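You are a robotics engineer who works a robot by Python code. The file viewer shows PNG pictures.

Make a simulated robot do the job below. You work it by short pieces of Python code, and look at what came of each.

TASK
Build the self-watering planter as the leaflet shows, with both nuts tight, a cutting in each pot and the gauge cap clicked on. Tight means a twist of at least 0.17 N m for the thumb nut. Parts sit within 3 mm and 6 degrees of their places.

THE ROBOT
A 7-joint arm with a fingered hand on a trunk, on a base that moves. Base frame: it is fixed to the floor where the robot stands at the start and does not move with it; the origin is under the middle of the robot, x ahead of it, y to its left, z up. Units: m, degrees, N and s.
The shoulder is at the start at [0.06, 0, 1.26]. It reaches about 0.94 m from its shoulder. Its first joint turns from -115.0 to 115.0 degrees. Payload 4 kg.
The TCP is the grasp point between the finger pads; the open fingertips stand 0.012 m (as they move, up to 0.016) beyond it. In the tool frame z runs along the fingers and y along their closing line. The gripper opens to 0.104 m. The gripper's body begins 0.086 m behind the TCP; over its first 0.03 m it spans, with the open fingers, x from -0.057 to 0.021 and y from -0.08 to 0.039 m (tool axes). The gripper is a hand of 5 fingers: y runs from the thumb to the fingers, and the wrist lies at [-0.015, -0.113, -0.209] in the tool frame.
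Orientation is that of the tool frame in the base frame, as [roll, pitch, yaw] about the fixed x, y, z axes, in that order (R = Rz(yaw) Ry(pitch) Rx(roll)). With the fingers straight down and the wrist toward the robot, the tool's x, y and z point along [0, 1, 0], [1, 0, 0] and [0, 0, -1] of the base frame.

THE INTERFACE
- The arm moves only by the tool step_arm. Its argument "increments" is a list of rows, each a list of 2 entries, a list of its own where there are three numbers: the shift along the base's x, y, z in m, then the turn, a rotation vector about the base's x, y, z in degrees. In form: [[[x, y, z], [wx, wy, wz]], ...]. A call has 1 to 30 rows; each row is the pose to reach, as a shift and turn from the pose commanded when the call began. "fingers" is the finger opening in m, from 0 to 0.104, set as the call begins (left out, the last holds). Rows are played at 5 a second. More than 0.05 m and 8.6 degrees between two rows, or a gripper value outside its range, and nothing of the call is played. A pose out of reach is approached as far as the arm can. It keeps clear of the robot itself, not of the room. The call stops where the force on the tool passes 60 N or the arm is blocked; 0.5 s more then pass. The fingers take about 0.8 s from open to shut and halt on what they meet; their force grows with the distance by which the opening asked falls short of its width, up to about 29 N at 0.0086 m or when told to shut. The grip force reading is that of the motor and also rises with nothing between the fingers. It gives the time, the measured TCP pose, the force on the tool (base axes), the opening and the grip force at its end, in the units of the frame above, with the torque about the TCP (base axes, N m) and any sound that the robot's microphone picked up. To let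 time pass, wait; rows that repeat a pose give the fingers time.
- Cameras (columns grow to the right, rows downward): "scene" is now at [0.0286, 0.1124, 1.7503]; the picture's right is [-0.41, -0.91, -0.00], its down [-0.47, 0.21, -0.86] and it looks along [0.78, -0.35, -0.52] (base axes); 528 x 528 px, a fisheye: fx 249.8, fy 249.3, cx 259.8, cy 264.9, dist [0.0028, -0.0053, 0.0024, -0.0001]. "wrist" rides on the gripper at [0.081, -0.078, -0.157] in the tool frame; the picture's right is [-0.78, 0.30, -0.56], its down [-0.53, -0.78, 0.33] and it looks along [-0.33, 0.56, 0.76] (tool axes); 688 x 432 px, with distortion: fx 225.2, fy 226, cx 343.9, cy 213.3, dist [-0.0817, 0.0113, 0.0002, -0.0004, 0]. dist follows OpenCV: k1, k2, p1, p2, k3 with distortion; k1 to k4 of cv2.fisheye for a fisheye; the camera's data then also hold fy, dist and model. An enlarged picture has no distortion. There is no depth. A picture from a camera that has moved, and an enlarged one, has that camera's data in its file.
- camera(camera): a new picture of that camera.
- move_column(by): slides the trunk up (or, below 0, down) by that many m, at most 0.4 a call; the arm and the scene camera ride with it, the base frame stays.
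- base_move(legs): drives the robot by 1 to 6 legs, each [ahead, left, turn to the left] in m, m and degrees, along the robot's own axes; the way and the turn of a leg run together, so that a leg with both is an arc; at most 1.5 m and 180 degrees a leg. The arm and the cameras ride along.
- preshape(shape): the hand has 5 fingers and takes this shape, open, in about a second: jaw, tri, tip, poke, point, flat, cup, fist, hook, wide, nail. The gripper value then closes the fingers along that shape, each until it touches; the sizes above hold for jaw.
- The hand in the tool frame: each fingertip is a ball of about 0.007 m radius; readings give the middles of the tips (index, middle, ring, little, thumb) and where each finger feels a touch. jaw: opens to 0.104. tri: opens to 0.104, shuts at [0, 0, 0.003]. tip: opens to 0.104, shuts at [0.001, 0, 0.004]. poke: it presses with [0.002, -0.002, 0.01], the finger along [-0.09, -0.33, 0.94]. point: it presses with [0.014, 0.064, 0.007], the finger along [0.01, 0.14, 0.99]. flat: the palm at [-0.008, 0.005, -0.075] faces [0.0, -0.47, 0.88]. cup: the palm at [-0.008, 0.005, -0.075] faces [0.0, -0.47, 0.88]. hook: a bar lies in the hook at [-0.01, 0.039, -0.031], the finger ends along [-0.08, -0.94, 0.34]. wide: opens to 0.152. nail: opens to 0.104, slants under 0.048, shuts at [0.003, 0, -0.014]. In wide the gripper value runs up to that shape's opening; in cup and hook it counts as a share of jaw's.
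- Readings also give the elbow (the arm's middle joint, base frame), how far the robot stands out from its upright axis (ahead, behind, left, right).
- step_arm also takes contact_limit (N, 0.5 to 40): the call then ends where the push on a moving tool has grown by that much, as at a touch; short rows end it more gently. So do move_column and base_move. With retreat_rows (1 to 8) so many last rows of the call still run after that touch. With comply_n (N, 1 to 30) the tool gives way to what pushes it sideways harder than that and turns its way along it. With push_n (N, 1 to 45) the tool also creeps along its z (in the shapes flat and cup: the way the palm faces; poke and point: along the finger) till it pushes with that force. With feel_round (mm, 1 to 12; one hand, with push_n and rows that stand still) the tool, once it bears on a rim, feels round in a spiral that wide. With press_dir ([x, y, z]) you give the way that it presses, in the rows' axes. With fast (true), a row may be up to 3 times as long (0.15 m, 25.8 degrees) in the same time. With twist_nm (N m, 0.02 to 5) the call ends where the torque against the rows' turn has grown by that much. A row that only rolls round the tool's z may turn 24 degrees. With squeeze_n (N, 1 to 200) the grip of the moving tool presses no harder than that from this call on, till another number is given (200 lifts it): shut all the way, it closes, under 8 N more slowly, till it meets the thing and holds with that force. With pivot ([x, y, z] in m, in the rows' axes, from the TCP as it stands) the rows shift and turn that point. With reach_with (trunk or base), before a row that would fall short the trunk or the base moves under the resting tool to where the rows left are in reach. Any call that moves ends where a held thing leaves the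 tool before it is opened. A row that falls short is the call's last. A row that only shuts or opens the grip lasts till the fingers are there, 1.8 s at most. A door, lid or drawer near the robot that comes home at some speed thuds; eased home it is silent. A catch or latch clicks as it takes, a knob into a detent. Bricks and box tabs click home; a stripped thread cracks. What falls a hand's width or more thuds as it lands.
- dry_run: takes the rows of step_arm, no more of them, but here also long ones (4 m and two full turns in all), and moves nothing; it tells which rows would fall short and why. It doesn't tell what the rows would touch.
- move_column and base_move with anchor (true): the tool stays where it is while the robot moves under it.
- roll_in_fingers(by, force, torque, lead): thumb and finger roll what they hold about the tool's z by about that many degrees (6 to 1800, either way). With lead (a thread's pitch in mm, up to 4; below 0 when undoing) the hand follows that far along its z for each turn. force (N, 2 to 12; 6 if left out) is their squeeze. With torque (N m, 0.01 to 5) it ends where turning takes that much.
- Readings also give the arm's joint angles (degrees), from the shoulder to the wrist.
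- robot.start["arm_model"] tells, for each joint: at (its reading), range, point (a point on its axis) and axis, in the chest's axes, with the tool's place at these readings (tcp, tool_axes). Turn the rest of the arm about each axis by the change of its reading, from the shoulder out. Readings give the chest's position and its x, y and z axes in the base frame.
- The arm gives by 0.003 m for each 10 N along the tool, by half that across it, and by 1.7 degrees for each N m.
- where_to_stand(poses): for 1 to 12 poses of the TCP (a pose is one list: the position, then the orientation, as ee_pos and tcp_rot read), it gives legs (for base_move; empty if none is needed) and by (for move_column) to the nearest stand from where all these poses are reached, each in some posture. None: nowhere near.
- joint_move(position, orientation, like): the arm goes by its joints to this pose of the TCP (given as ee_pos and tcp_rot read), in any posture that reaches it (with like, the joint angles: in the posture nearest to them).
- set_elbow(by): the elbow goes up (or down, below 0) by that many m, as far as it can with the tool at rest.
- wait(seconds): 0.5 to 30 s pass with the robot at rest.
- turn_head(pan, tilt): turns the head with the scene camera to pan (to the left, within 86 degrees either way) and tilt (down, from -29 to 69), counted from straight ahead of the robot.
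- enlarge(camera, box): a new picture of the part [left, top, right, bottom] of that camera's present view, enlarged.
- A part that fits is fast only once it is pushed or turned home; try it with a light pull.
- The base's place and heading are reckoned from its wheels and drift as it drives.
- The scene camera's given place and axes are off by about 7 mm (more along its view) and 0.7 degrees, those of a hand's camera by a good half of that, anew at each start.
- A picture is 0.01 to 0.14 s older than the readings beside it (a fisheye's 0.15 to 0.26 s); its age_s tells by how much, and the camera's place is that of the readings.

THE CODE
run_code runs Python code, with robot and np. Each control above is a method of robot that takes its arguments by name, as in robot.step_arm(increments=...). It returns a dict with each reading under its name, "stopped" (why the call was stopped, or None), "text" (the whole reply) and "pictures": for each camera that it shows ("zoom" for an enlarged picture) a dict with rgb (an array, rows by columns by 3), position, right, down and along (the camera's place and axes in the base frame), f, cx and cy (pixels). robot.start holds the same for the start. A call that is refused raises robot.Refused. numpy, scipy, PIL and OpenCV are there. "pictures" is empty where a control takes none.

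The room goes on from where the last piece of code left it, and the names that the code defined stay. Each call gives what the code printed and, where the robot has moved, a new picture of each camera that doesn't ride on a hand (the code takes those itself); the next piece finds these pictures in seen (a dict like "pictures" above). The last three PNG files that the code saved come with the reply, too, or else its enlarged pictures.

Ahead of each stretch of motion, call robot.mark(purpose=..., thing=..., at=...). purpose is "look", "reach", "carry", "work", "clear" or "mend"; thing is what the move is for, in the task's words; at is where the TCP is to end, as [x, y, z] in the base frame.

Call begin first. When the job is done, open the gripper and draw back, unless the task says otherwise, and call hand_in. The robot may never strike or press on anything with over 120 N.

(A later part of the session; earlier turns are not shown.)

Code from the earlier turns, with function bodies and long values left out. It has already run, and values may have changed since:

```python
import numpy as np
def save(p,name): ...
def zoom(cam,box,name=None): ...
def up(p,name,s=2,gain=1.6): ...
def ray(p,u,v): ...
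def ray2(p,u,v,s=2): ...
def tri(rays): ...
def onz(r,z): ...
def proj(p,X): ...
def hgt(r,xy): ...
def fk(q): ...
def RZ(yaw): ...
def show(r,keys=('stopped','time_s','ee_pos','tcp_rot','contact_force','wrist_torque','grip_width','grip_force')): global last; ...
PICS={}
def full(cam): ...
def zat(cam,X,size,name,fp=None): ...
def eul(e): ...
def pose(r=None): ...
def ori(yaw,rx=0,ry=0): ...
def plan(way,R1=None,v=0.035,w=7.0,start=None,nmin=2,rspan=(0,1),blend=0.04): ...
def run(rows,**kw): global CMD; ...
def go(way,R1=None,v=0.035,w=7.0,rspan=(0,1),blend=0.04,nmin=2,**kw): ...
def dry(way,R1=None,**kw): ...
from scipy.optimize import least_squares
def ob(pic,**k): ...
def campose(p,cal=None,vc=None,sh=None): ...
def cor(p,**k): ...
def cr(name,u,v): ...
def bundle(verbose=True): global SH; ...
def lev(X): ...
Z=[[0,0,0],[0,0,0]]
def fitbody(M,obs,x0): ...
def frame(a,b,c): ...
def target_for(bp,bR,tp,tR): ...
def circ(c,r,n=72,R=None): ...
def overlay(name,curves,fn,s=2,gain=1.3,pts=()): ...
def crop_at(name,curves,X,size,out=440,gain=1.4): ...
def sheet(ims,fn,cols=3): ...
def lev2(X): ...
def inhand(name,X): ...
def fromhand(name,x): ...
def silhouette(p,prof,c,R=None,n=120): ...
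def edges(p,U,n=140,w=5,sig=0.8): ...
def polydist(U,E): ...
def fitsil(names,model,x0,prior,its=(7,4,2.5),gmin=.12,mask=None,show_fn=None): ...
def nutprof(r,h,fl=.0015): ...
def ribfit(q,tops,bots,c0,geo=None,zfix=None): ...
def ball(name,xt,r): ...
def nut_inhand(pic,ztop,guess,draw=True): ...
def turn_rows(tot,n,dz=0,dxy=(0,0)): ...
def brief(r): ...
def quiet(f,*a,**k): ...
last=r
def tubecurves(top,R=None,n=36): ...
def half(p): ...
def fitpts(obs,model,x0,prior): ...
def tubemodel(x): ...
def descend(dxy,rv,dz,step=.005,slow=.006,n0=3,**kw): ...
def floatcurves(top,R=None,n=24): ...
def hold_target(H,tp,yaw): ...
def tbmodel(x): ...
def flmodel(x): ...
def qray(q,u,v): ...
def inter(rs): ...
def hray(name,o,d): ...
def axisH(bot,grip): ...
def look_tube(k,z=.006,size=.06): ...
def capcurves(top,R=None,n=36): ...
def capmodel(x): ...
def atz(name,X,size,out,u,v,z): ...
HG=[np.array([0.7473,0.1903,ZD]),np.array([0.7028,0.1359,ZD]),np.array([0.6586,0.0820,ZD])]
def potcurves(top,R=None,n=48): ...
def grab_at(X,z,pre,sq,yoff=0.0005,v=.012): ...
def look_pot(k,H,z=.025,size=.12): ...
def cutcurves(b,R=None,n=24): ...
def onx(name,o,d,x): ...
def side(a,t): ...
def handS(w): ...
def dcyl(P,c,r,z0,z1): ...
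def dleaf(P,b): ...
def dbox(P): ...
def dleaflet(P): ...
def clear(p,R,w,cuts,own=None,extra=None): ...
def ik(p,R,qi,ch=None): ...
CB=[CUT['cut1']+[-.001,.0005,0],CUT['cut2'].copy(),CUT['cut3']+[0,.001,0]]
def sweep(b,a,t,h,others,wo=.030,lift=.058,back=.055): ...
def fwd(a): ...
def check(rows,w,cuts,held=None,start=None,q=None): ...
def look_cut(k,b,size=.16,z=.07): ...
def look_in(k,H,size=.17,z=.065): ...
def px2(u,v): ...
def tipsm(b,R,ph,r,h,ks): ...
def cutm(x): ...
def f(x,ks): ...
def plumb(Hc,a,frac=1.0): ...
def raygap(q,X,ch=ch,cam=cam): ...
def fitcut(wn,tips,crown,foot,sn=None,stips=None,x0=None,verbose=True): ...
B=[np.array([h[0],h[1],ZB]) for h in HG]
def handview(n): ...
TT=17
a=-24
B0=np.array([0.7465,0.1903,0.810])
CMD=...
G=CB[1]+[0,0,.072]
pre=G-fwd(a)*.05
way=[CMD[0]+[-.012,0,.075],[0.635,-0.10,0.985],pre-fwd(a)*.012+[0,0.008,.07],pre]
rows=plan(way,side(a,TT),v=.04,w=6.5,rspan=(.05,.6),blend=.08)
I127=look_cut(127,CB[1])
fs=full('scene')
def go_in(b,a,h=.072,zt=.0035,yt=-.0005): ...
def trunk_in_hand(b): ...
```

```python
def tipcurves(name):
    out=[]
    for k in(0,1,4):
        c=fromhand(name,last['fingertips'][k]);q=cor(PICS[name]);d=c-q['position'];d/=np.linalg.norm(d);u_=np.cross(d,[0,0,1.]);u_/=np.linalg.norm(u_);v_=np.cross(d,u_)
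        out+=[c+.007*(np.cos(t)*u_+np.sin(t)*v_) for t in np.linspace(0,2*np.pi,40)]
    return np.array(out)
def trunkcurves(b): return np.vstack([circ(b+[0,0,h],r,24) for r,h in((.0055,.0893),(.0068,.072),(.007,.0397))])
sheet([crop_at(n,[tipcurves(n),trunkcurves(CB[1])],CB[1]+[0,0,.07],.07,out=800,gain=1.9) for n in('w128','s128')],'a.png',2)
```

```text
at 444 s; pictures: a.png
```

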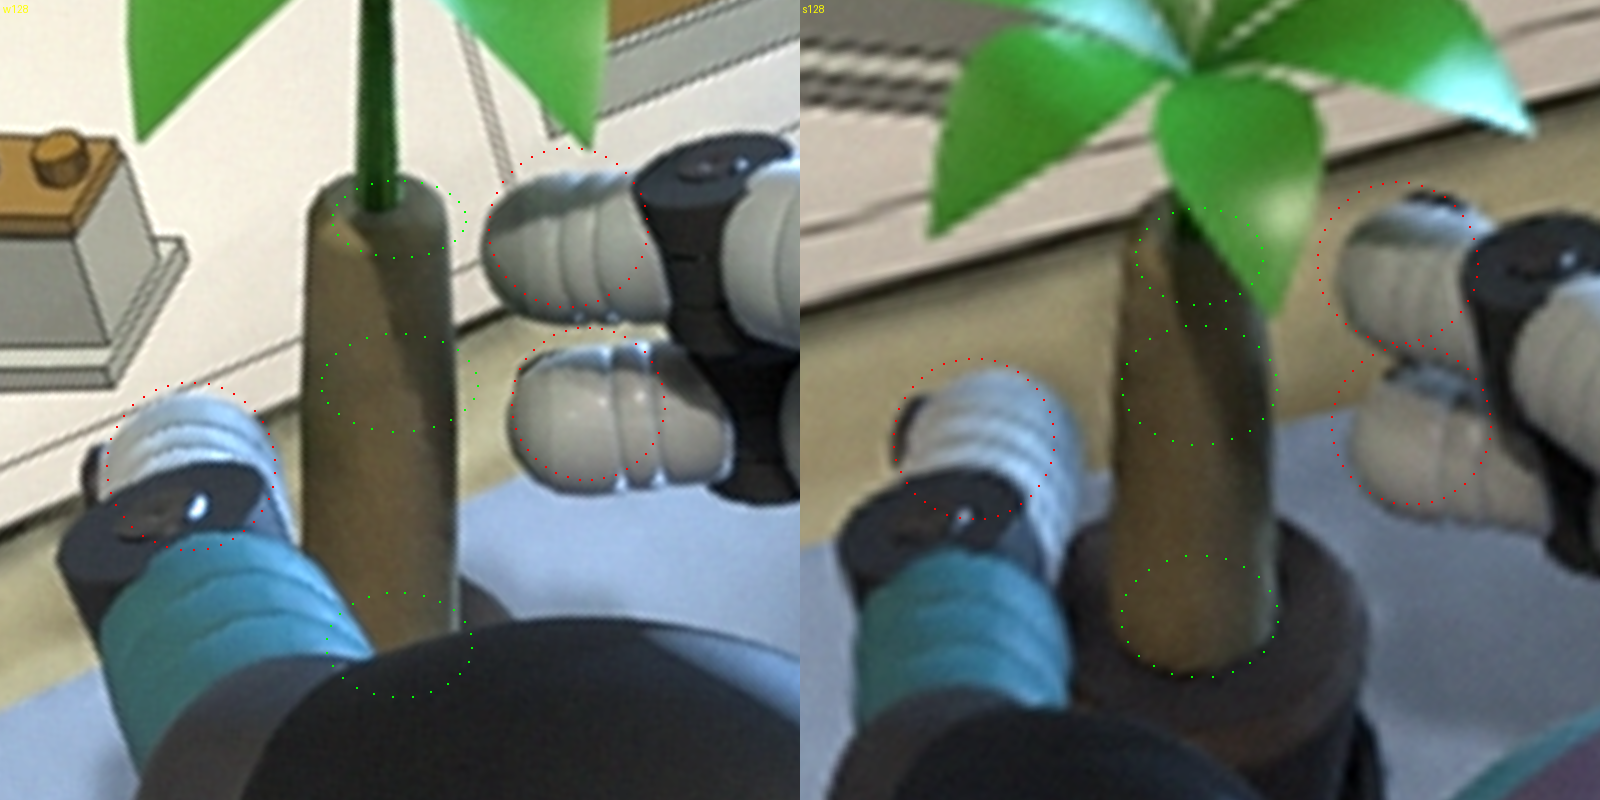

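```python
d=fwd(a)*.0028+pose()[1].apply([0,-.0004,0])
quiet(run,[[[float(x) for x in d*.6],[0,0,0]],[[float(x) for x in d],[0,0,0]]],fingers=0.02)
quiet(run,[Z],fingers=0.0,squeeze_n=4);print(last['grip_width'])
I129=look_cut(129,CB[1],size=.11,z=.075)
sheet([crop_at(n,[tipcurves(n),trunkcurves(CB[1])],CB[1]+[0,0,.07],.08,out=800,gain=1.9) for n in('w129','s129')],'a.png',2)
```

```text
T [-0.03, -0.01, 0.0] F [0.5, -0.1, -0.7] None grip 0.1 I/M/T [0.0076, 0.0153, 0.0035] [-0.0096, 0.0156, 0.0033] [0.0007, -0.0104, 0.0005] touch None yaw -24.2 [0.6838, -0.3404, 0.8395] None
T [0.02, 0.0, -0.01] F [0.3, 1.0, -0.5] [-0.08, -0.08, 0.27] grip 4.0 I/M/T [0.0089, 0.0103, 0.0037] [-0.0079, 0.0118, 0.004] [0.0005, -0.0124, 0.0034] touch [[0.0078, 0.0062, 0.001], [-0.0076, 0.0053, 0.0051], None, None, [-0.0003, -0.0069, 0.0034]] yaw -24.2 [0.6838, -0.3404, 0.8394] None
0.0057
at 446 s; pictures: scene, a.png
```

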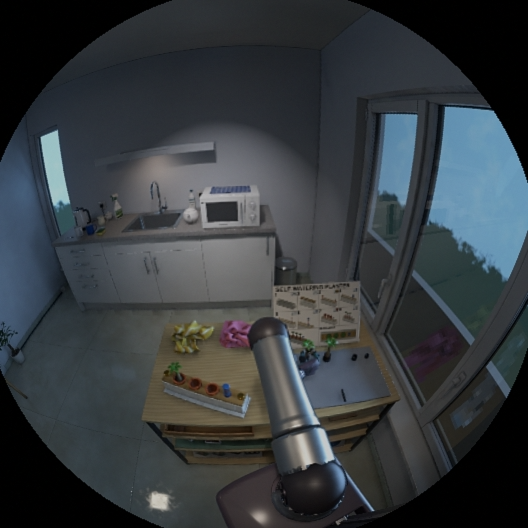

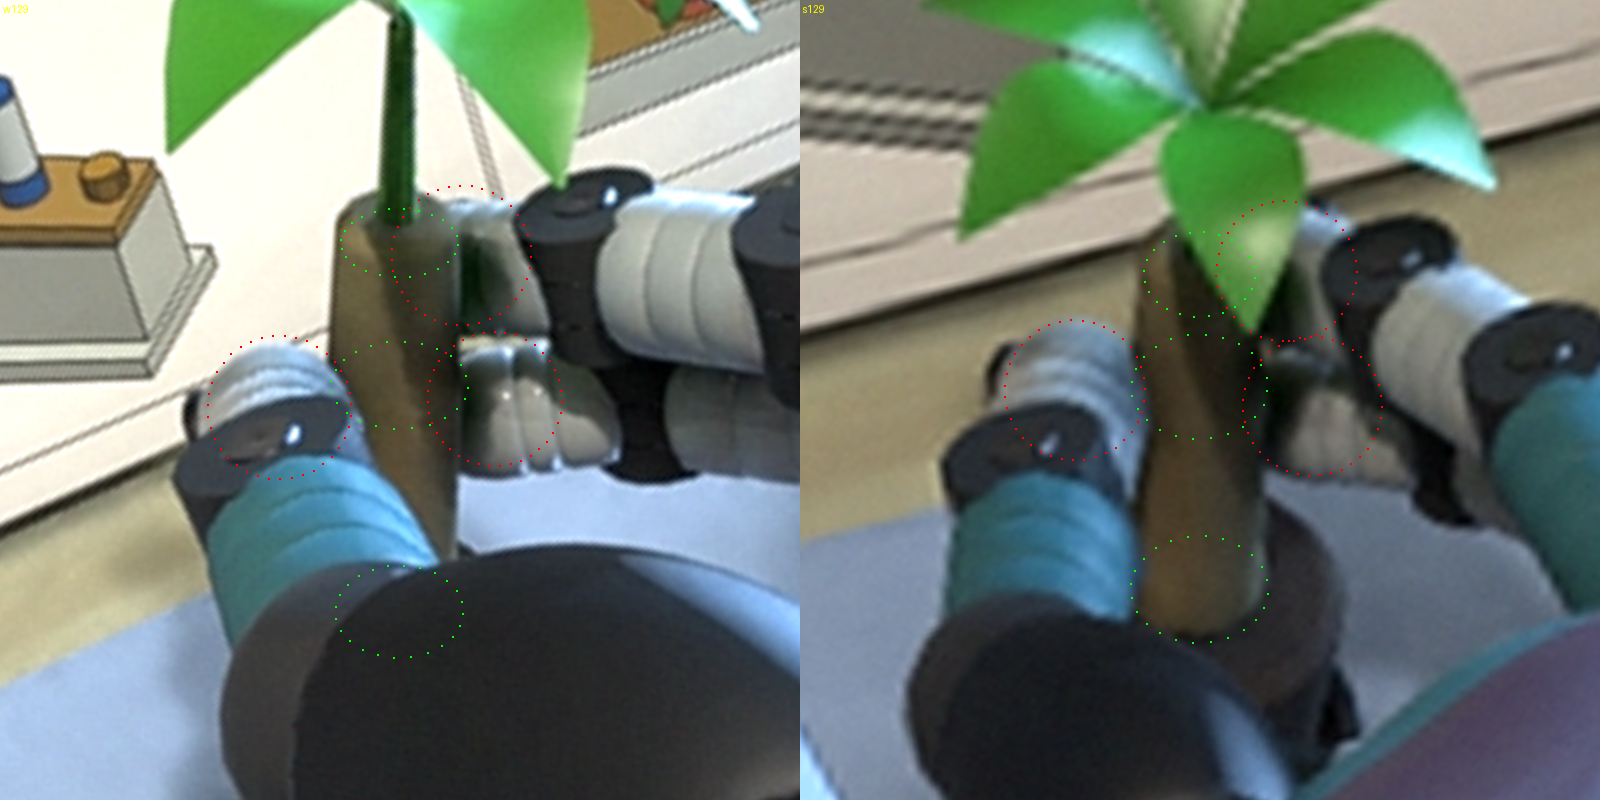

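```python
held=pose()[1].inv().apply(CB[1]-pose()[0])
robot.mark(purpose='carry',thing='cutting',at=[float(HG[1][0]),float(HG[1][1]),0.882])
quiet(run,[[[0,0,z],[0,0,0]] for z in(.001,.004,.009,.016,.024,.031,.035)]);print(last['grip_width'])
b=fromhand if False else None
I130=look_cut(130,CB[1]+[0,0,.035],size=.11,z=.075)
sheet([crop_at(n,[tipcurves(n),trunkcurves(fromhand(n,held))],fromhand(n,held)+[0,0,.06],.13,out=800,gain=1.9) for n in('w130','s130')],'a.png',2)
```

```text
T [0.04, -0.03, 0.01] F [0.1, 0.1, -0.4] None grip 4.6 I/M/T [0.0089, 0.0103, 0.0037] [-0.0074, 0.0109, 0.0044] [0.0005, -0.0124, 0.0034] touch [[0.0075, 0.0056, 0.0007], [-0.0078, 0.0068, 0.0054], None, None, [0.0012, -0.0072, 0.003]] yaw -24.2 [0.6845, -0.3386, 0.8749] None
0.0057
at 448 s; pictures: scene, a.png
```

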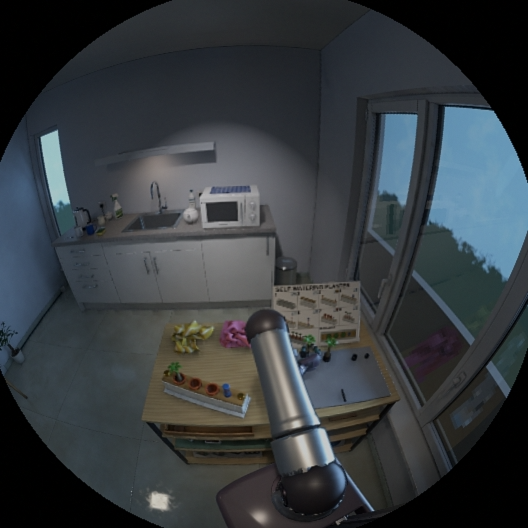

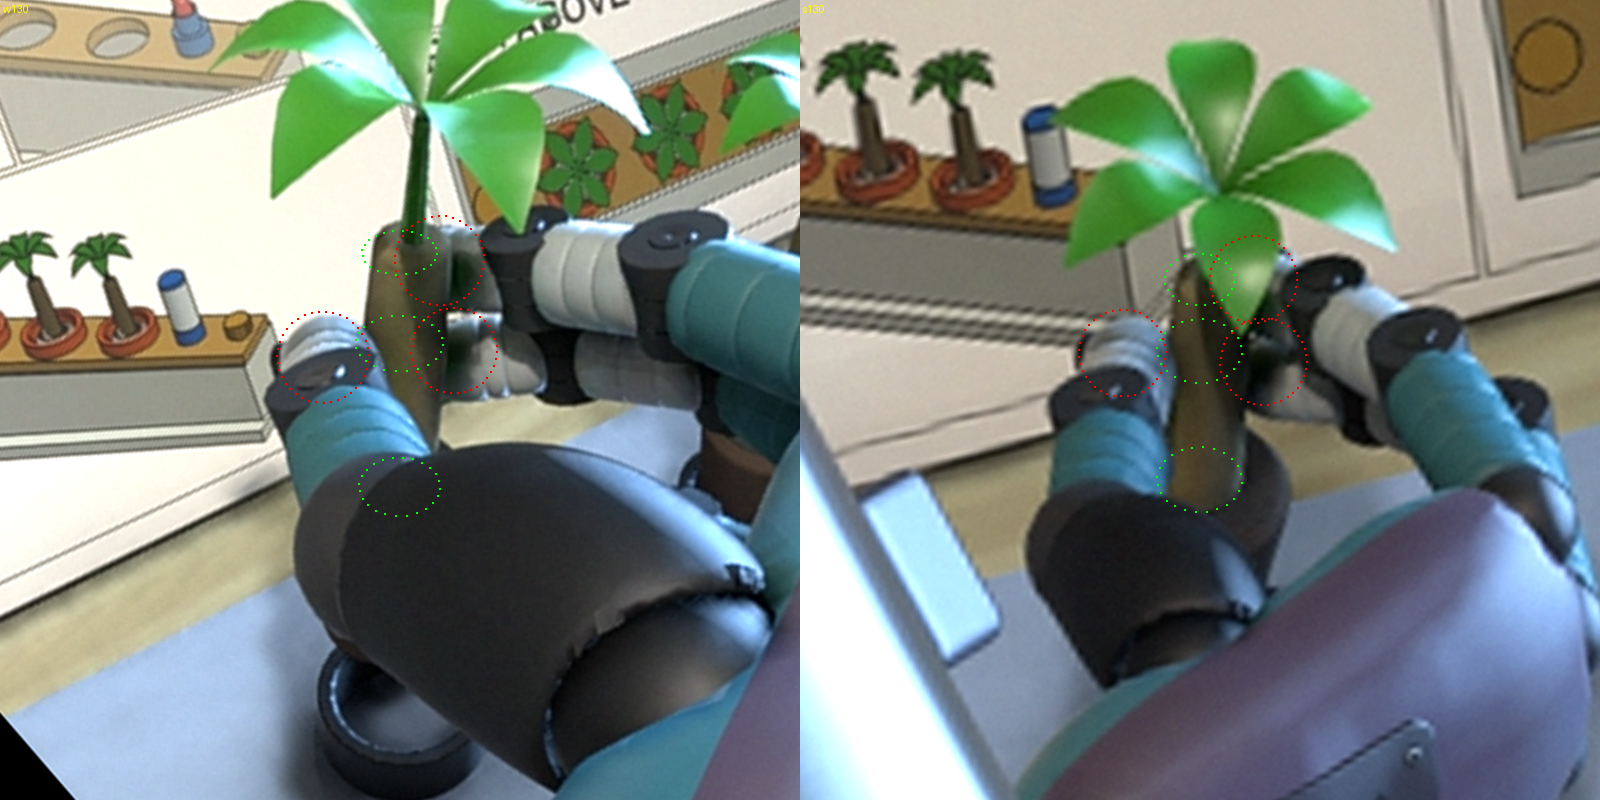

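```python
ap=-28;Rp=side(ap,TT);bh=np.array([HG[1][0],HG[1][1],0.873]);Ph=bh-Rp.apply(held)
P0=CMD[0].copy()
rows=plan([P0+[0,0.004,.105],[Ph[0]-.002,Ph[1]-.015,0.985],Ph],Rp,v=.032,rspan=(.2,.9),blend=.07)
check(rows,.006,[B0,CB[2]],held);t=robot.dry_run(increments=rows)['text'];print(t);assert t.startswith('every')
quiet(run,rows);print(last['joint angles'],last['tcp_rot'],(CMD[0]-pose()[0])*1000,last['grip_width'],last.get('heard'))
I131=look_in(131,HG[1],size=.2,z=.07)
p=zat('wrist',pose()[0]+[0,0,0.01],0.12,'w131b');up(p,'b.png',2,1.8)
```

```text
23 rows [(17.0, 'pot2', 'arm', 22), (26.5, 'leaf0', 'arm', 21), (29.3, 'trough', 'arm', 22), (35.0, 'table', 'arm', 0), (38.8, 'pot3', 'arm', 22), (39.2, 'pot1', 'arm', 22)]
[[ 11.  78. -13.  94.  49. -61.  81.]
 [  8.  64. -14. 103.  50. -59.  78.]
 [ -3.  59.  -7. 108.  67. -66.  70.]
 [-14.  60.   2. 104.  83. -75.  63.]
 [-23.  63.   9.  93.  95. -86.  56.]
 [-31.  72.  12.  77. 100. -94.  51.]
 [-32.  74.  12.  75. 100. -94.  51.]]
every row is in reach
fingertips at the last pose, as now bent (base frame): [[0.703, 0.124, 0.953], [0.698, 0.125, 0.937], [0.646, 0.172, 0.94], [0.638, 0.176, 0.931], [0.71, 0.146, 0.945]]
T [0.01, -0.02, -0.01] F [-0.1, -0.2, -0.6] None grip 4.3 I/M/T [0.0089, 0.0103, 0.0037] [-0.0086, 0.012, 0.0048] [0.0005, -0.0122, 0.0036] touch [[0.0081, 0.0057, 0.0014], [-0.0096, 0.0057, 0.0053], None, None, [-0.0013, -0.0061, 0.0037]] yaw -27.7 [0.7013, 0.137, 0.9448] None
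[-31.8, 73.9, 11.9, 74.8, 100.4, -93.6, 50.8] [179.9, -73.0, -27.7] [ 0.3925 -0.6481  1.2965] 0.0055 None
at 453 s; pictures: scene, a.png, b.png
```

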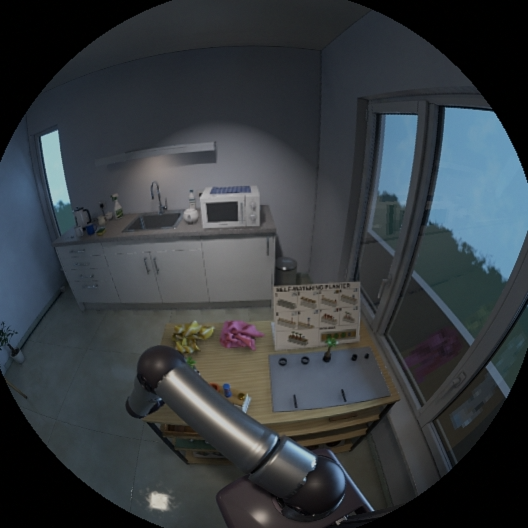

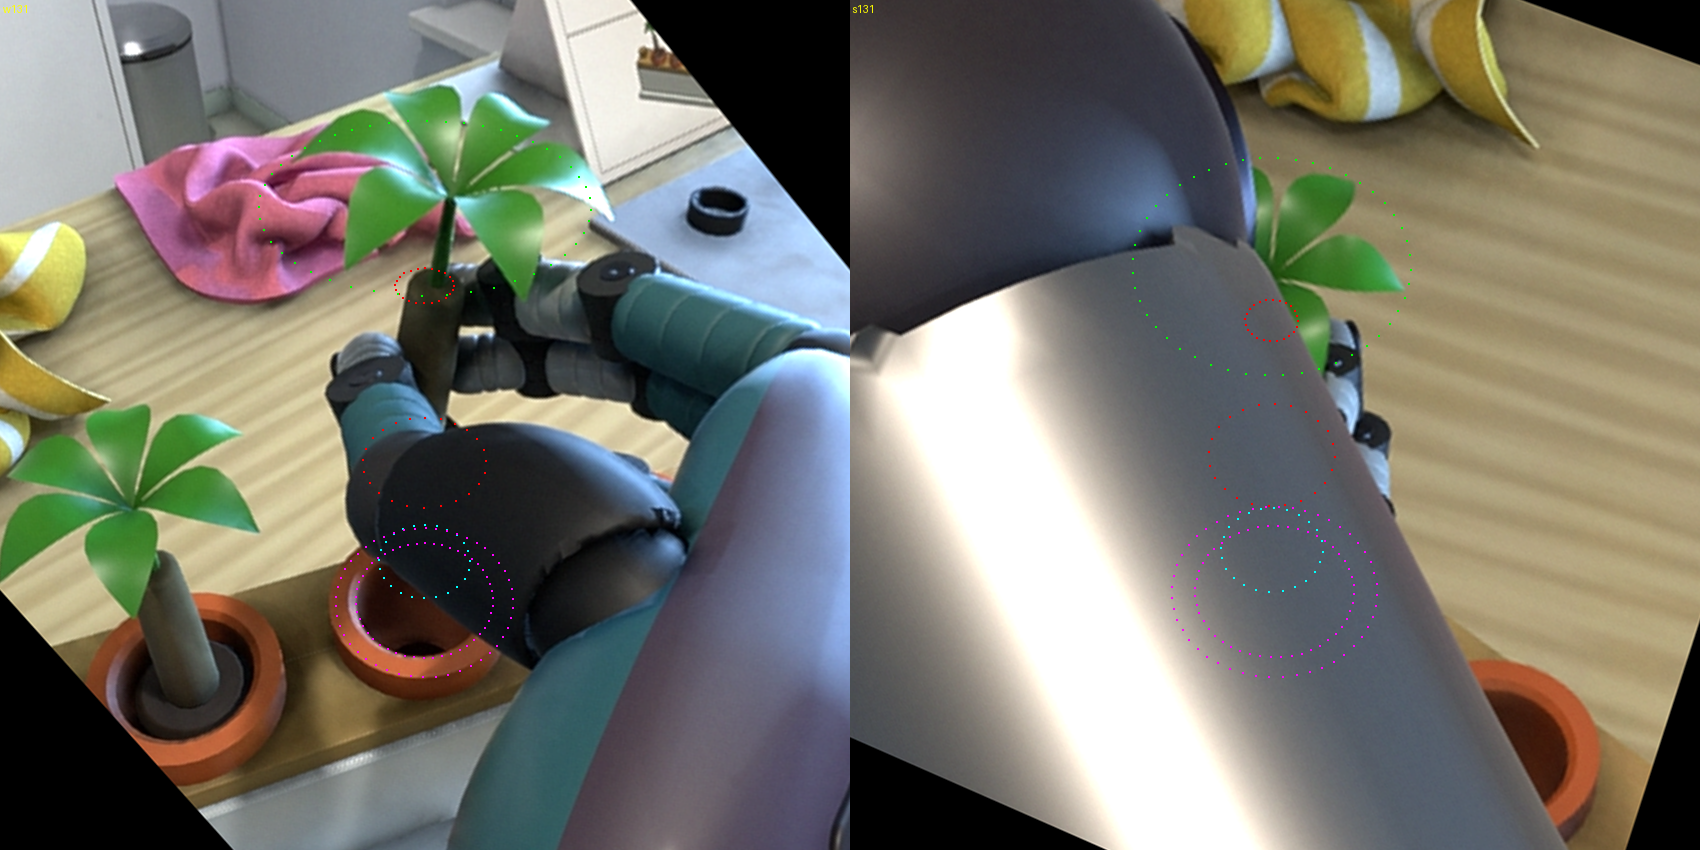

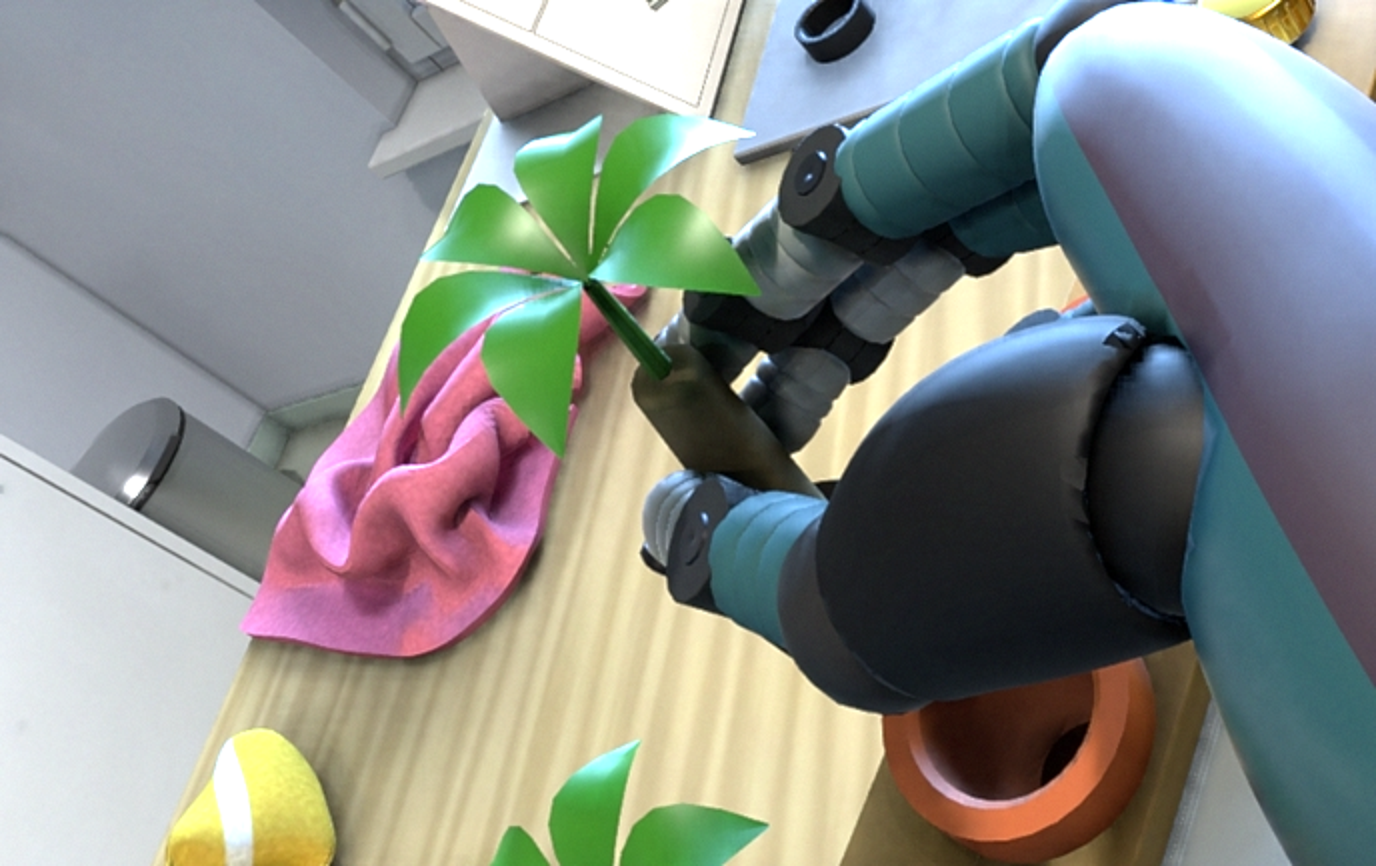

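```python
b5,R5=fitcut('w131b',[(403,413),(561,459),(761,294),(757,133),(601,115),(421,259)],(587,281),(664,371),x0=bh)
Hc=(inhand('w131b',b5),pose()[1].inv()*R5)
o=Hc[0];d=Hc[1].apply([0,0,1]);print('axis at x=0',(o-d*o[0]/d[0])*1000,'h',-o[0]/d[0])
def fitrim(name,pts,X0,r=.0256):
    q=cor(PICS[name]);P=np.array([px2(*t) for t in pts])
    def f(x):
        U=proj(q,circ(np.array([x[0],x[1],.8535]),r,181));return polydist(np.vstack([U,U[:1]]),P)
    s=least_squares(f,X0[:2],x_scale=[.001,.001]);print('rim',s.x,np.round(s.fun,1));return s.x
X=fitrim('w131b',[(920,740),(945,777),(1000,805),(1050,803),(1085,770),(1105,715)],HG[1],r=.0198)
sheet([crop_at('w131',cutcurves(b5,R5)+[circ(b5,.0115,24,R5),np.vstack([circ(np.r_[X,.8535],r,48) for r in(.0198,.0256)])],np.r_[X,.92],.2,out=850,gain=1.7)],'a.png',1)
```

```text
base [0.7132 0.132  0.8758] sd [1.7 1.9 0.7] tilt [-3.217  -9.1259] in hand [-62.2007  -1.169   32.4617] crown [ 37.5964   1.6206 -17.4588]
[-1.   0.4  0.2 -0.4  0.1  0.8 -0.2 -1.2 -1.6  4.2  8.4 -5.1  0.7 -0.1  1.   0.7  0.   0. ]
axis at x=0 [0.     0.5697 1.3476] h 0.06957039516827003
rim [0.7069 0.1496] [ 94.5  81.2  72.8  76.4  88.7 109.9]
at 453 s; pictures: a.png
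```

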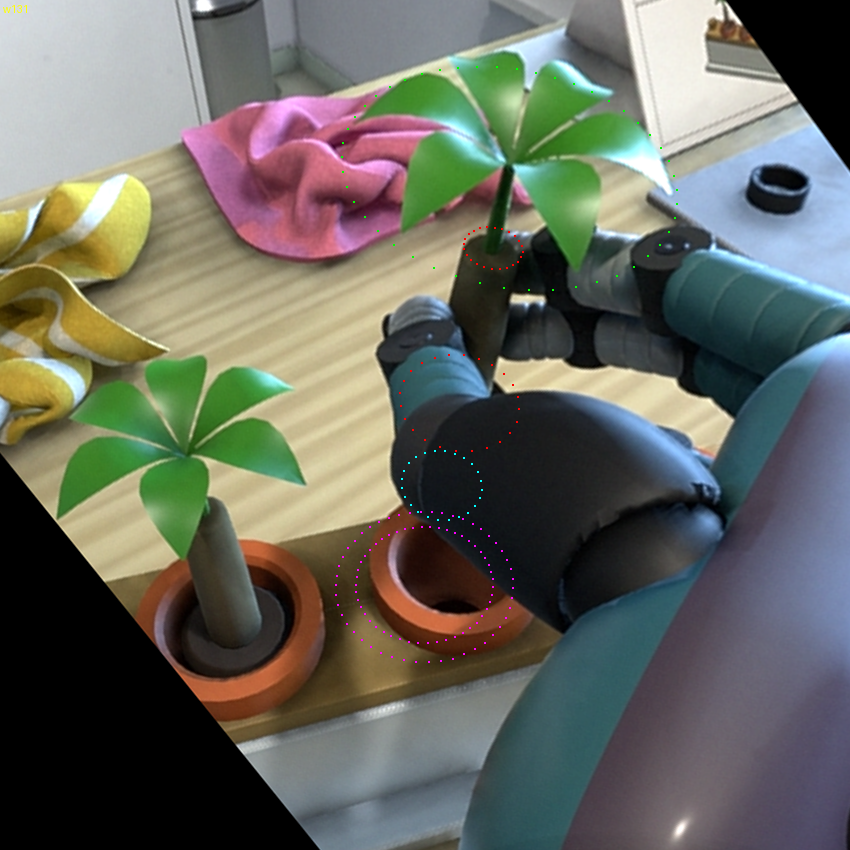

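```python
b5,R5=fitcut('w131b',[(403,413),(561,459),(761,294),(757,133)],(587,281),(664,371),x0=b5)
o,d=qray(I131[0].q,420,600);Xp=o+d*(.8535-o[2])/d[2];print('pot',Xp)
def insert_rows(b,Rb,X,zend,over=1.5,n0=4):
    p0,R0=pose();ax=Rb.apply([0,0,1]);v=np.cross(ax,[0,0,1]);rv=v/np.linalg.norm(v)*np.degrees(np.arcsin(np.linalg.norm(v)))
    rv=rv+R0.apply([0,1,0])*over*np.sign(rv@R0.apply([0,1,0]))
    g=p0;L=np.linalg.norm(g-b);rows=[];dz=b[2]-zend;zs=[];z=0
    while z<dz-1e-6:
        z=min(dz,z+(.002 if len(zs)<2 else .005 if dz-z>.011 else .002));zs.append(z)
    dxy=np.array(X[:2])-(b+Rb.apply([0,0,L]))[:2]
    for i,z in enumerate(zs):
        f=min(1,(i+1)/n0);f=f*f*(3-2*f)
        rows.append([[float(dxy[0]*f),float(dxy[1]*f),float(-z)],[float(x) for x in rv*f]])
    return rows
rows=insert_rows(b5,R5,Xp,0.809);print(len(rows),rows[-1])
check(rows,.006,[B0]);t=robot.dry_run(increments=rows)['text'];print(t)
```

```text
base [0.7135 0.1317 0.8753] sd [1.4 2.  0.6] tilt [-3.0574 -9.1216] in hand [-62.5861  -1.0769  32.9915] crown [ 37.2725   1.9827 -16.7901]
[-0.4  0.2  0.3 -0.8 -0.2  1.  -0.2 -0.5  0.8  0.   1.   0.8  0.   0. ]
pot [0.7033 0.1376 0.8535]
17 [[0.0010237852283691007, 0.002055479316016684, -0.06630232287303717], [3.7568449753985353, 10.448485267430927, -0.0007654269444580114]]
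17 rows [(9.5, 'pot2', 'middle', 16), (12.4, 'leaf0', 'thumb', 8), (21.8, 'trough', 'middle', 16), (28.2, 'pot3', 'ring', 16), (31.9, 'pot1', 'thumb', 16), (36.3, 'trunk0', 'thumb', 8)]
[[-31.  74.  12.  75. 101. -93.  49.]
 [-29.  72.  15.  75. 103. -91.  41.]
 [-29.  74.  15.  73. 103. -90.  42.]
 [-29.  77.  15.  72. 103. -90.  42.]
 [-29.  79.  15.  70. 102. -89.  43.]
 [-29.  80.  15.  70. 102. -89.  43.]
 [-29.  80.  15.  69. 102. -89.  43.]]
every row is in reach
fingertips at the last pose, as now bent (base frame): [[0.705, 0.125, 0.886], [0.697, 0.127, 0.869], [0.647, 0.174, 0.886], [0.637, 0.179, 0.879], [0.71, 0.147, 0.877]]
at 453 s; pictures: scene
```

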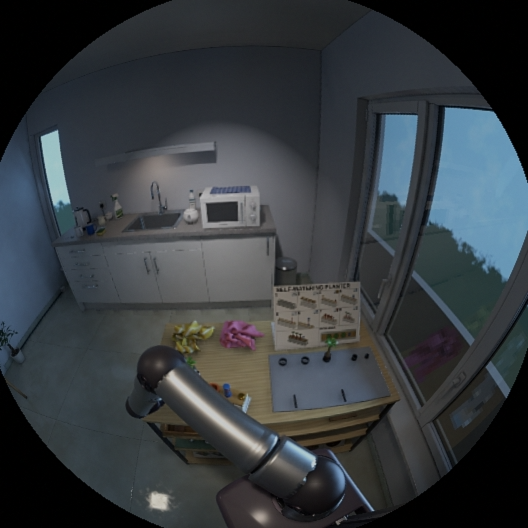

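```python
quiet(run,rows,contact_limit=2.5);print(last['grip_width'],last.get('heard'))
fp=full('wrist');p=zat('wrist',pose()[0]+[0,0,0.01],0.12,'w132',fp);up(p,'b.png',2,1.8)
```

```text
T [-0.03, 0.0, -0.02] F [0.3, -0.9, 1.1] None grip 3.3 I/M/T [0.0086, 0.0089, 0.0042] [-0.0079, 0.0105, 0.0041] [0.0009, -0.0122, 0.0033] touch [[0.0066, 0.005, -0.0004], [-0.0081, 0.0062, 0.0044], None, None, [-0.0001, -0.0062, 0.0018]] yaw -24.6 [0.7031, 0.1378, 0.8814] stopped in row 17: the force on the tool changed by as much as was asked; the commanded pose now lies on the row's line, as far along as the tool got
0.008 None
at 458 s; pictures: scene, b.png
```

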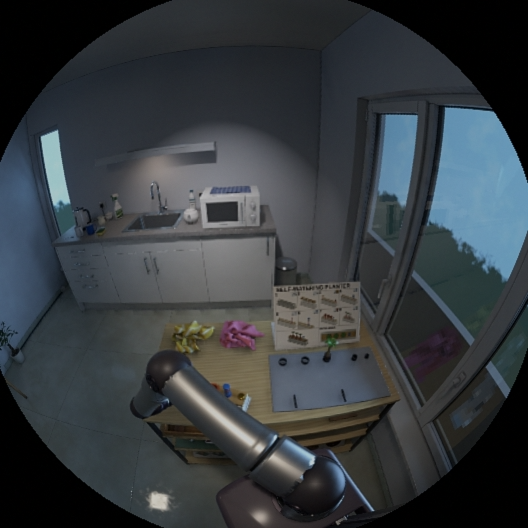

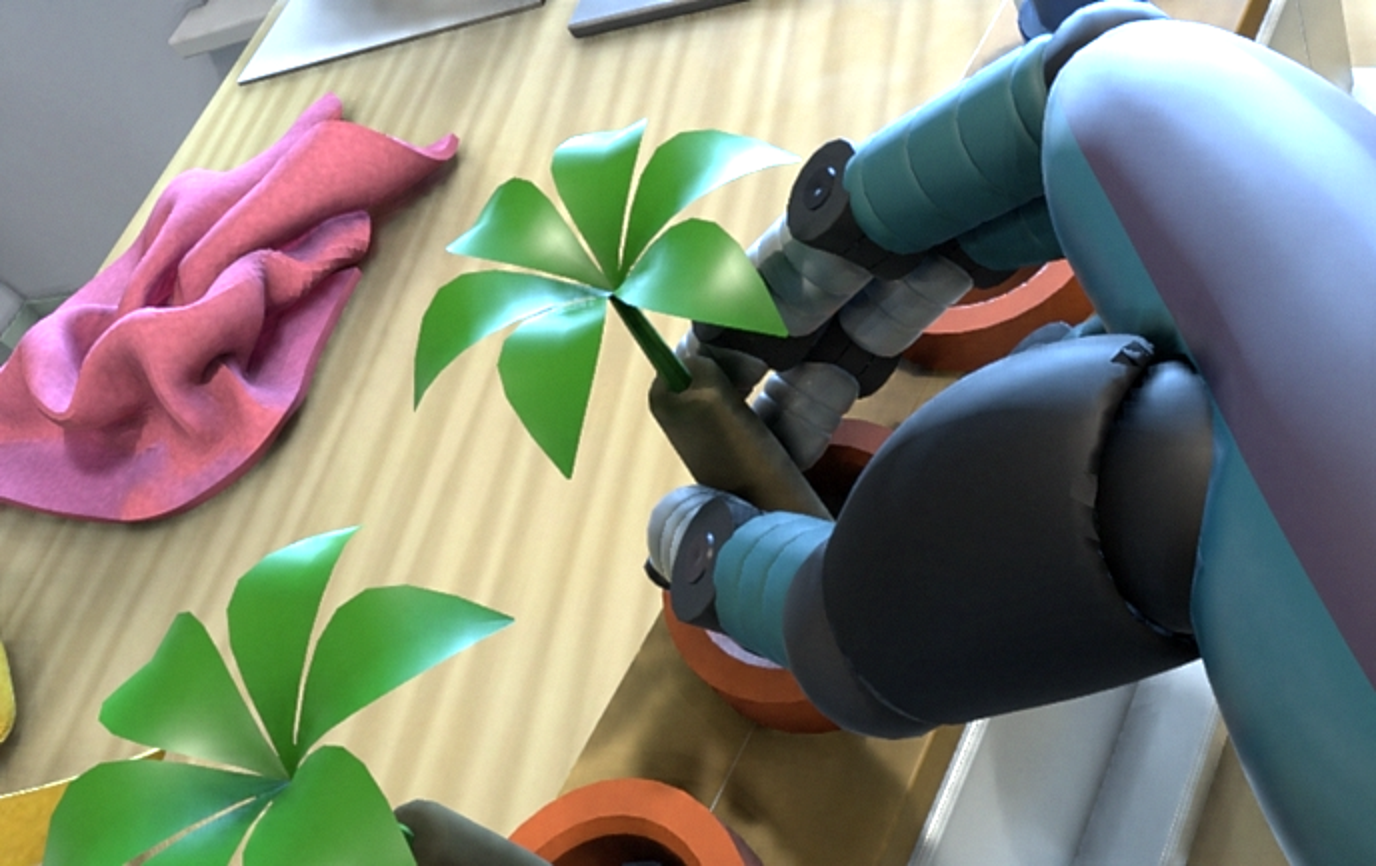

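```python
CMD=list(pose());bk=-fwd(-28)
robot.mark(purpose='clear',thing='cutting',at=[float(x) for x in CMD[0]+bk*.06])
rows=[[[float(x) for x in bk*s],[0,0,0]] for s in(0,0,.002,.01,.024,.04,.054,.062)]
quiet(run,rows,fingers=0.028);print(last.get('heard'))
B1=np.array([0.7033,0.1372,0.810])
fp=full('wrist');zat('wrist',B1+[0,0,.07],0.18,'w133',fp)
sheet([crop_at('w133',cutcurves(B1)+[circ(B1+[0,0,.0435],.0256,48)],B1+[0,0,.07],.17,out=700,gain=1.6)],'a.png',1)
TT=12;a=-28
G=CB[2]+[0,0,.072];pre=G-fwd(a)*.05
way=[CMD[0]+bk*.012+[0,0,.095],[0.61,-0.12,0.985],pre-fwd(a)*.012+[0,0.008,.07],pre]
rows=plan(way,side(a,TT),v=.04,w=6.5,rspan=(.3,.8),blend=.06)
check(rows,.03,[B0,B1,CB[2]]);print(robot.dry_run(increments=rows)['text'])
for t in(12,17,24): print(t,sweep(B[2],-34,t,.071,B[:2],wo=.028,lift=.07)[:5])
```

```text
T [-0.03, 0.03, -0.02] F [0.5, -0.2, -0.5] None grip 0.1 I/M/T [0.009, 0.0209, 0.0041] [-0.0078, 0.021, 0.004] [0.0001, -0.0217, 0.0028] touch None yaw -24.6 [0.6493, 0.1665, 0.8813] None
None
23 rows [(15.8, 'leaf2', 'index', 20), (23.6, 'leaf1', 'index', 2), (27.2, 'table', 'little', 22), (34.0, 'trough', 'middle', 0), (34.7, 'trunk2', 'index', 22), (38.7, 'pot2', 'middle', 0)]
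[[-33.  77.  18.  76. 105. -93.  49.]
 [-29.  62.  19.  91. 106. -93.  49.]
 [-17.  55.  12. 111.  95. -81.  58.]
 [ -6.  58.  -1. 120.  73. -74.  76.]
 [  8.  71. -13. 112.  51. -72.  92.]
 [ 18.  85. -18.  95.  42. -68.  95.]
 [ 19.  88. -17.  91.  43. -67.  95.]]
every row is in reach
fingertips at the last pose, as now bent (base frame): [[0.6, -0.431, 0.846], [0.596, -0.429, 0.829], [0.555, -0.375, 0.825], [0.548, -0.371, 0.816], [0.617, -0.392, 0.837]]
12 [(9.6, 'pot3', 'middle'), (11.6, 'leaf1', 'thumb'), (12.3, 'ownleaf', 'index'), (12.8, 'gauge', 'index'), (13.5, 'trough', 'ring')]
17 [(9.4, 'ownleaf', 'index'), (9.4, 'pot3', 'middle'), (11.6, 'leaf1', 'thumb'), (12.4, 'gauge', 'index'), (18.0, 'trough', 'ring')]
24 [(5.3, 'ownleaf', 'index'), (9.4, 'pot3', 'middle'), (10.3, 'leaf1', 'thumb'), (11.7, 'gauge', 'index'), (21.7, 'trough', 'middle')]
at 461 s; pictures: scene, a.png
```

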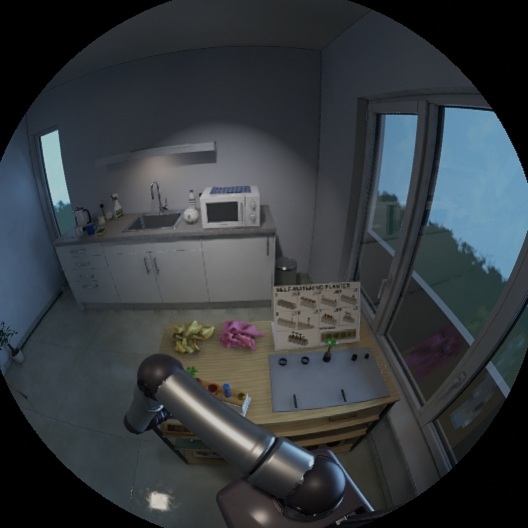

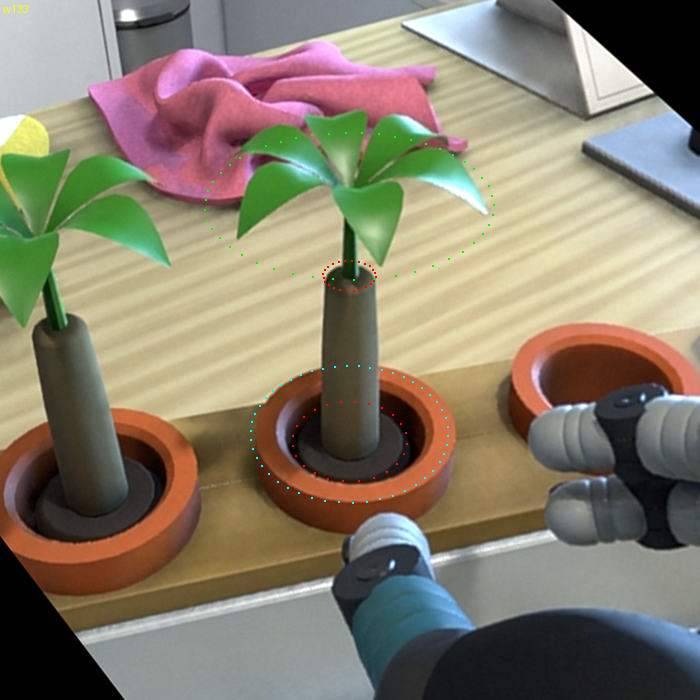

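```python
robot.mark(purpose='reach',thing='cutting',at=[float(x) for x in G])
quiet(run,rows,fingers=0.032);print(last['joint angles'],last['tcp_rot'],(CMD[0]-pose()[0])*1000,last.get('heard'))
I134=look_cut(134,CB[2])
sheet([crop_at(n,[tipcurves(n),trunkcurves(CB[2])],CB[2]+[0,0,.06]-fwd(a)*.015,.13,out=850,gain=1.8) for n in('w134','s134')],'a.png',2)
fs=full('scene');zat('scene',B1+[0,0,.06],0.26,'s134_L',fs);zat('scene',HG[2]+[-.01,-.01,.02],0.14,'s134_R',fs)
sheet([crop_at('s134_L',cutcurves(B1)+[circ(B1+[0,0,.0435],.0256,48)],B1+[0,0,.06],.24,out=700,gain=1.7),crop_at('s134_R',[circ(HG[2]+[0,0,.0128],.0256,48)],HG[2]+[-.01,-.01,.02],.13,out=700,gain=1.7)],'b.png',2)
```

```text
T [-0.03, 0.0, -0.02] F [-0.1, 0.5, -0.4] None grip 0.1 I/M/T [0.0089, 0.0236, 0.004] [-0.0079, 0.0223, 0.0044] [0.0001, -0.0242, 0.003] touch None yaw -29.0 [0.6046, -0.4101, 0.8381] None
[18.0, 89.0, -17.9, 90.2, 43.9, -66.9, 95.3] [-179.1, -77.9, -29.0] [0.2379 0.3792 0.2   ] None
at 466 s; pictures: scene, a.png, b.png
```

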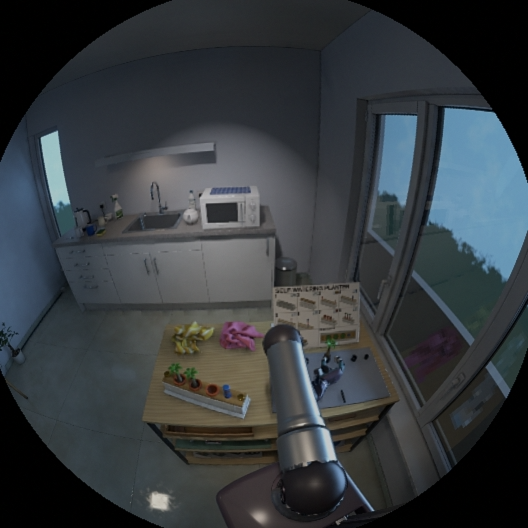

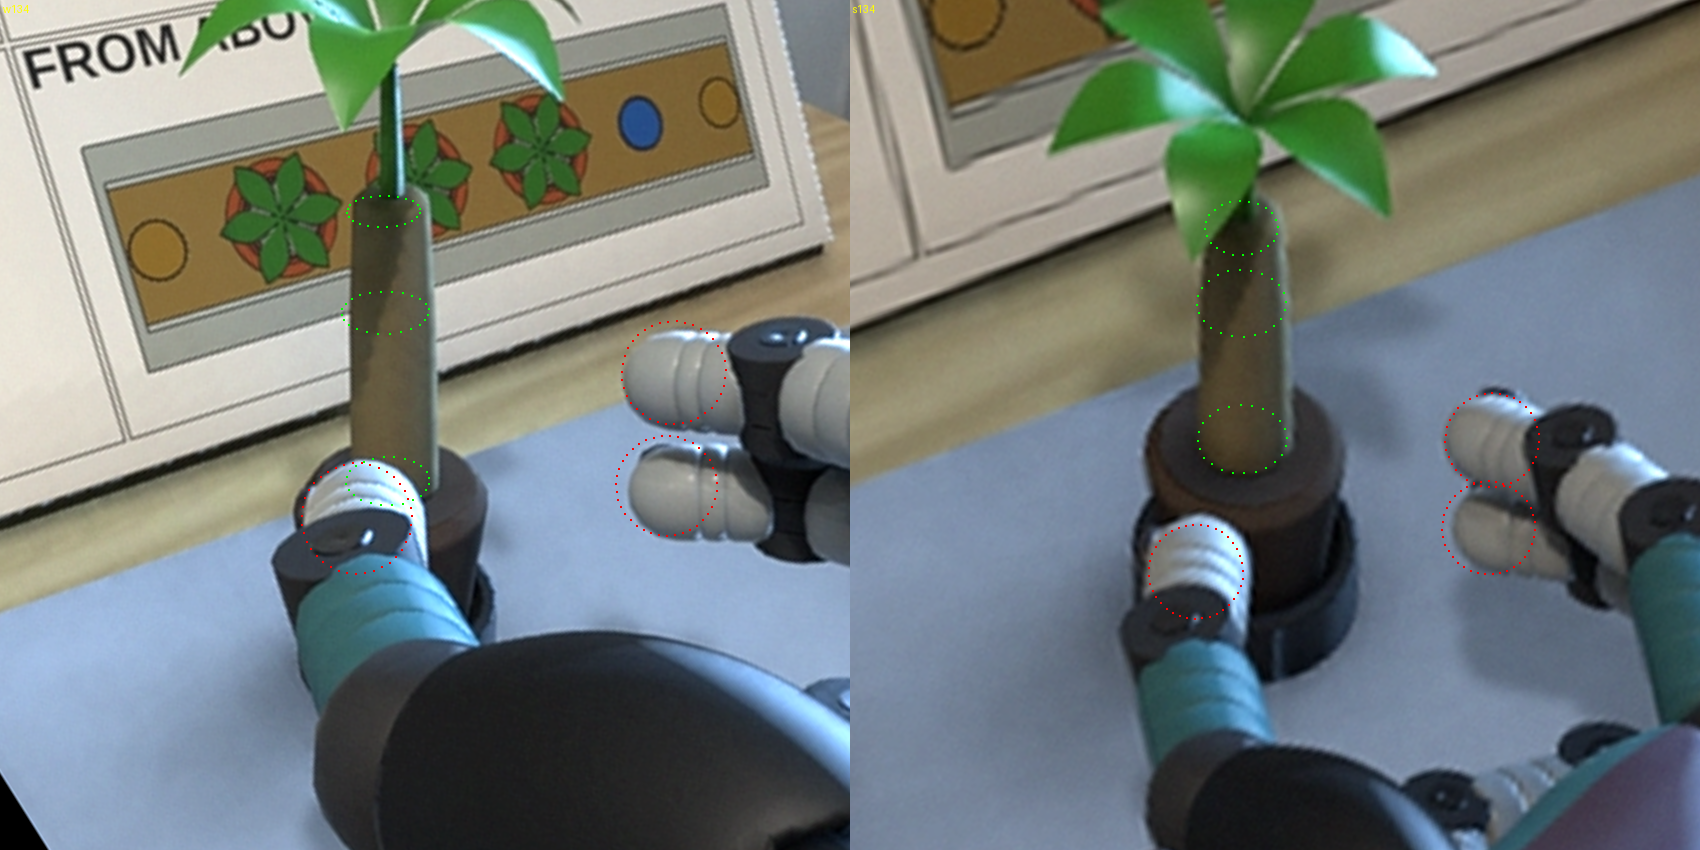

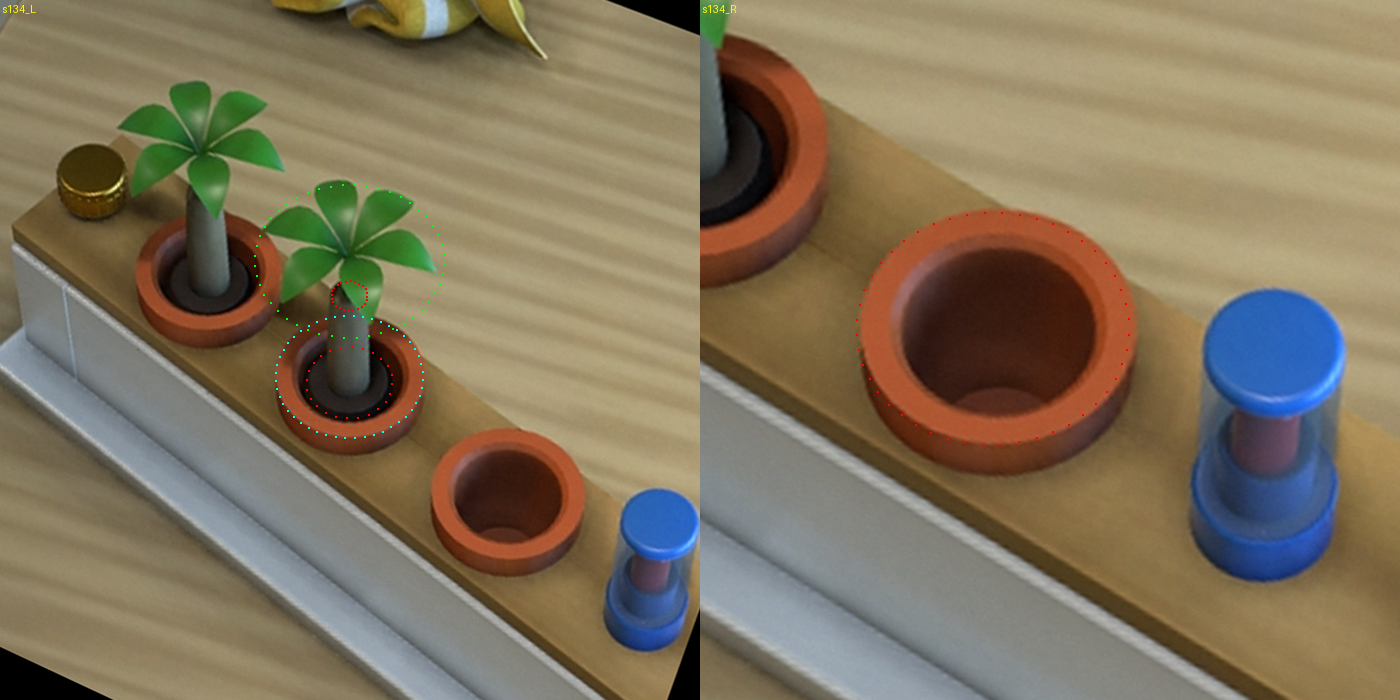

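```python
go_in(CB[2],a,zt=.0025,yt=0);print('trunk in hand',trunk_in_hand(CB[2]))
I135=look_cut(135,CB[2],size=.11,z=.075)
sheet([crop_at(n,[tipcurves(n),trunkcurves(CB[2])],CB[2]+[0,0,.07],.07,out=800,gain=1.9) for n in('w135','s135')],'a.png',2)
```

```text
T [0.0, -0.01, 0.0] F [-0.2, 0.1, -0.5] None grip 0.1 I/M/T [0.0097, 0.0196, 0.0044] [-0.009, 0.0187, 0.0042] [0.0013, -0.0192, 0.0029] touch None yaw -29.0 [0.6463, -0.4323, 0.8388] None
trunk in hand [ 0.     -0.4749  2.8532]
at 468 s; pictures: scene, a.png
```

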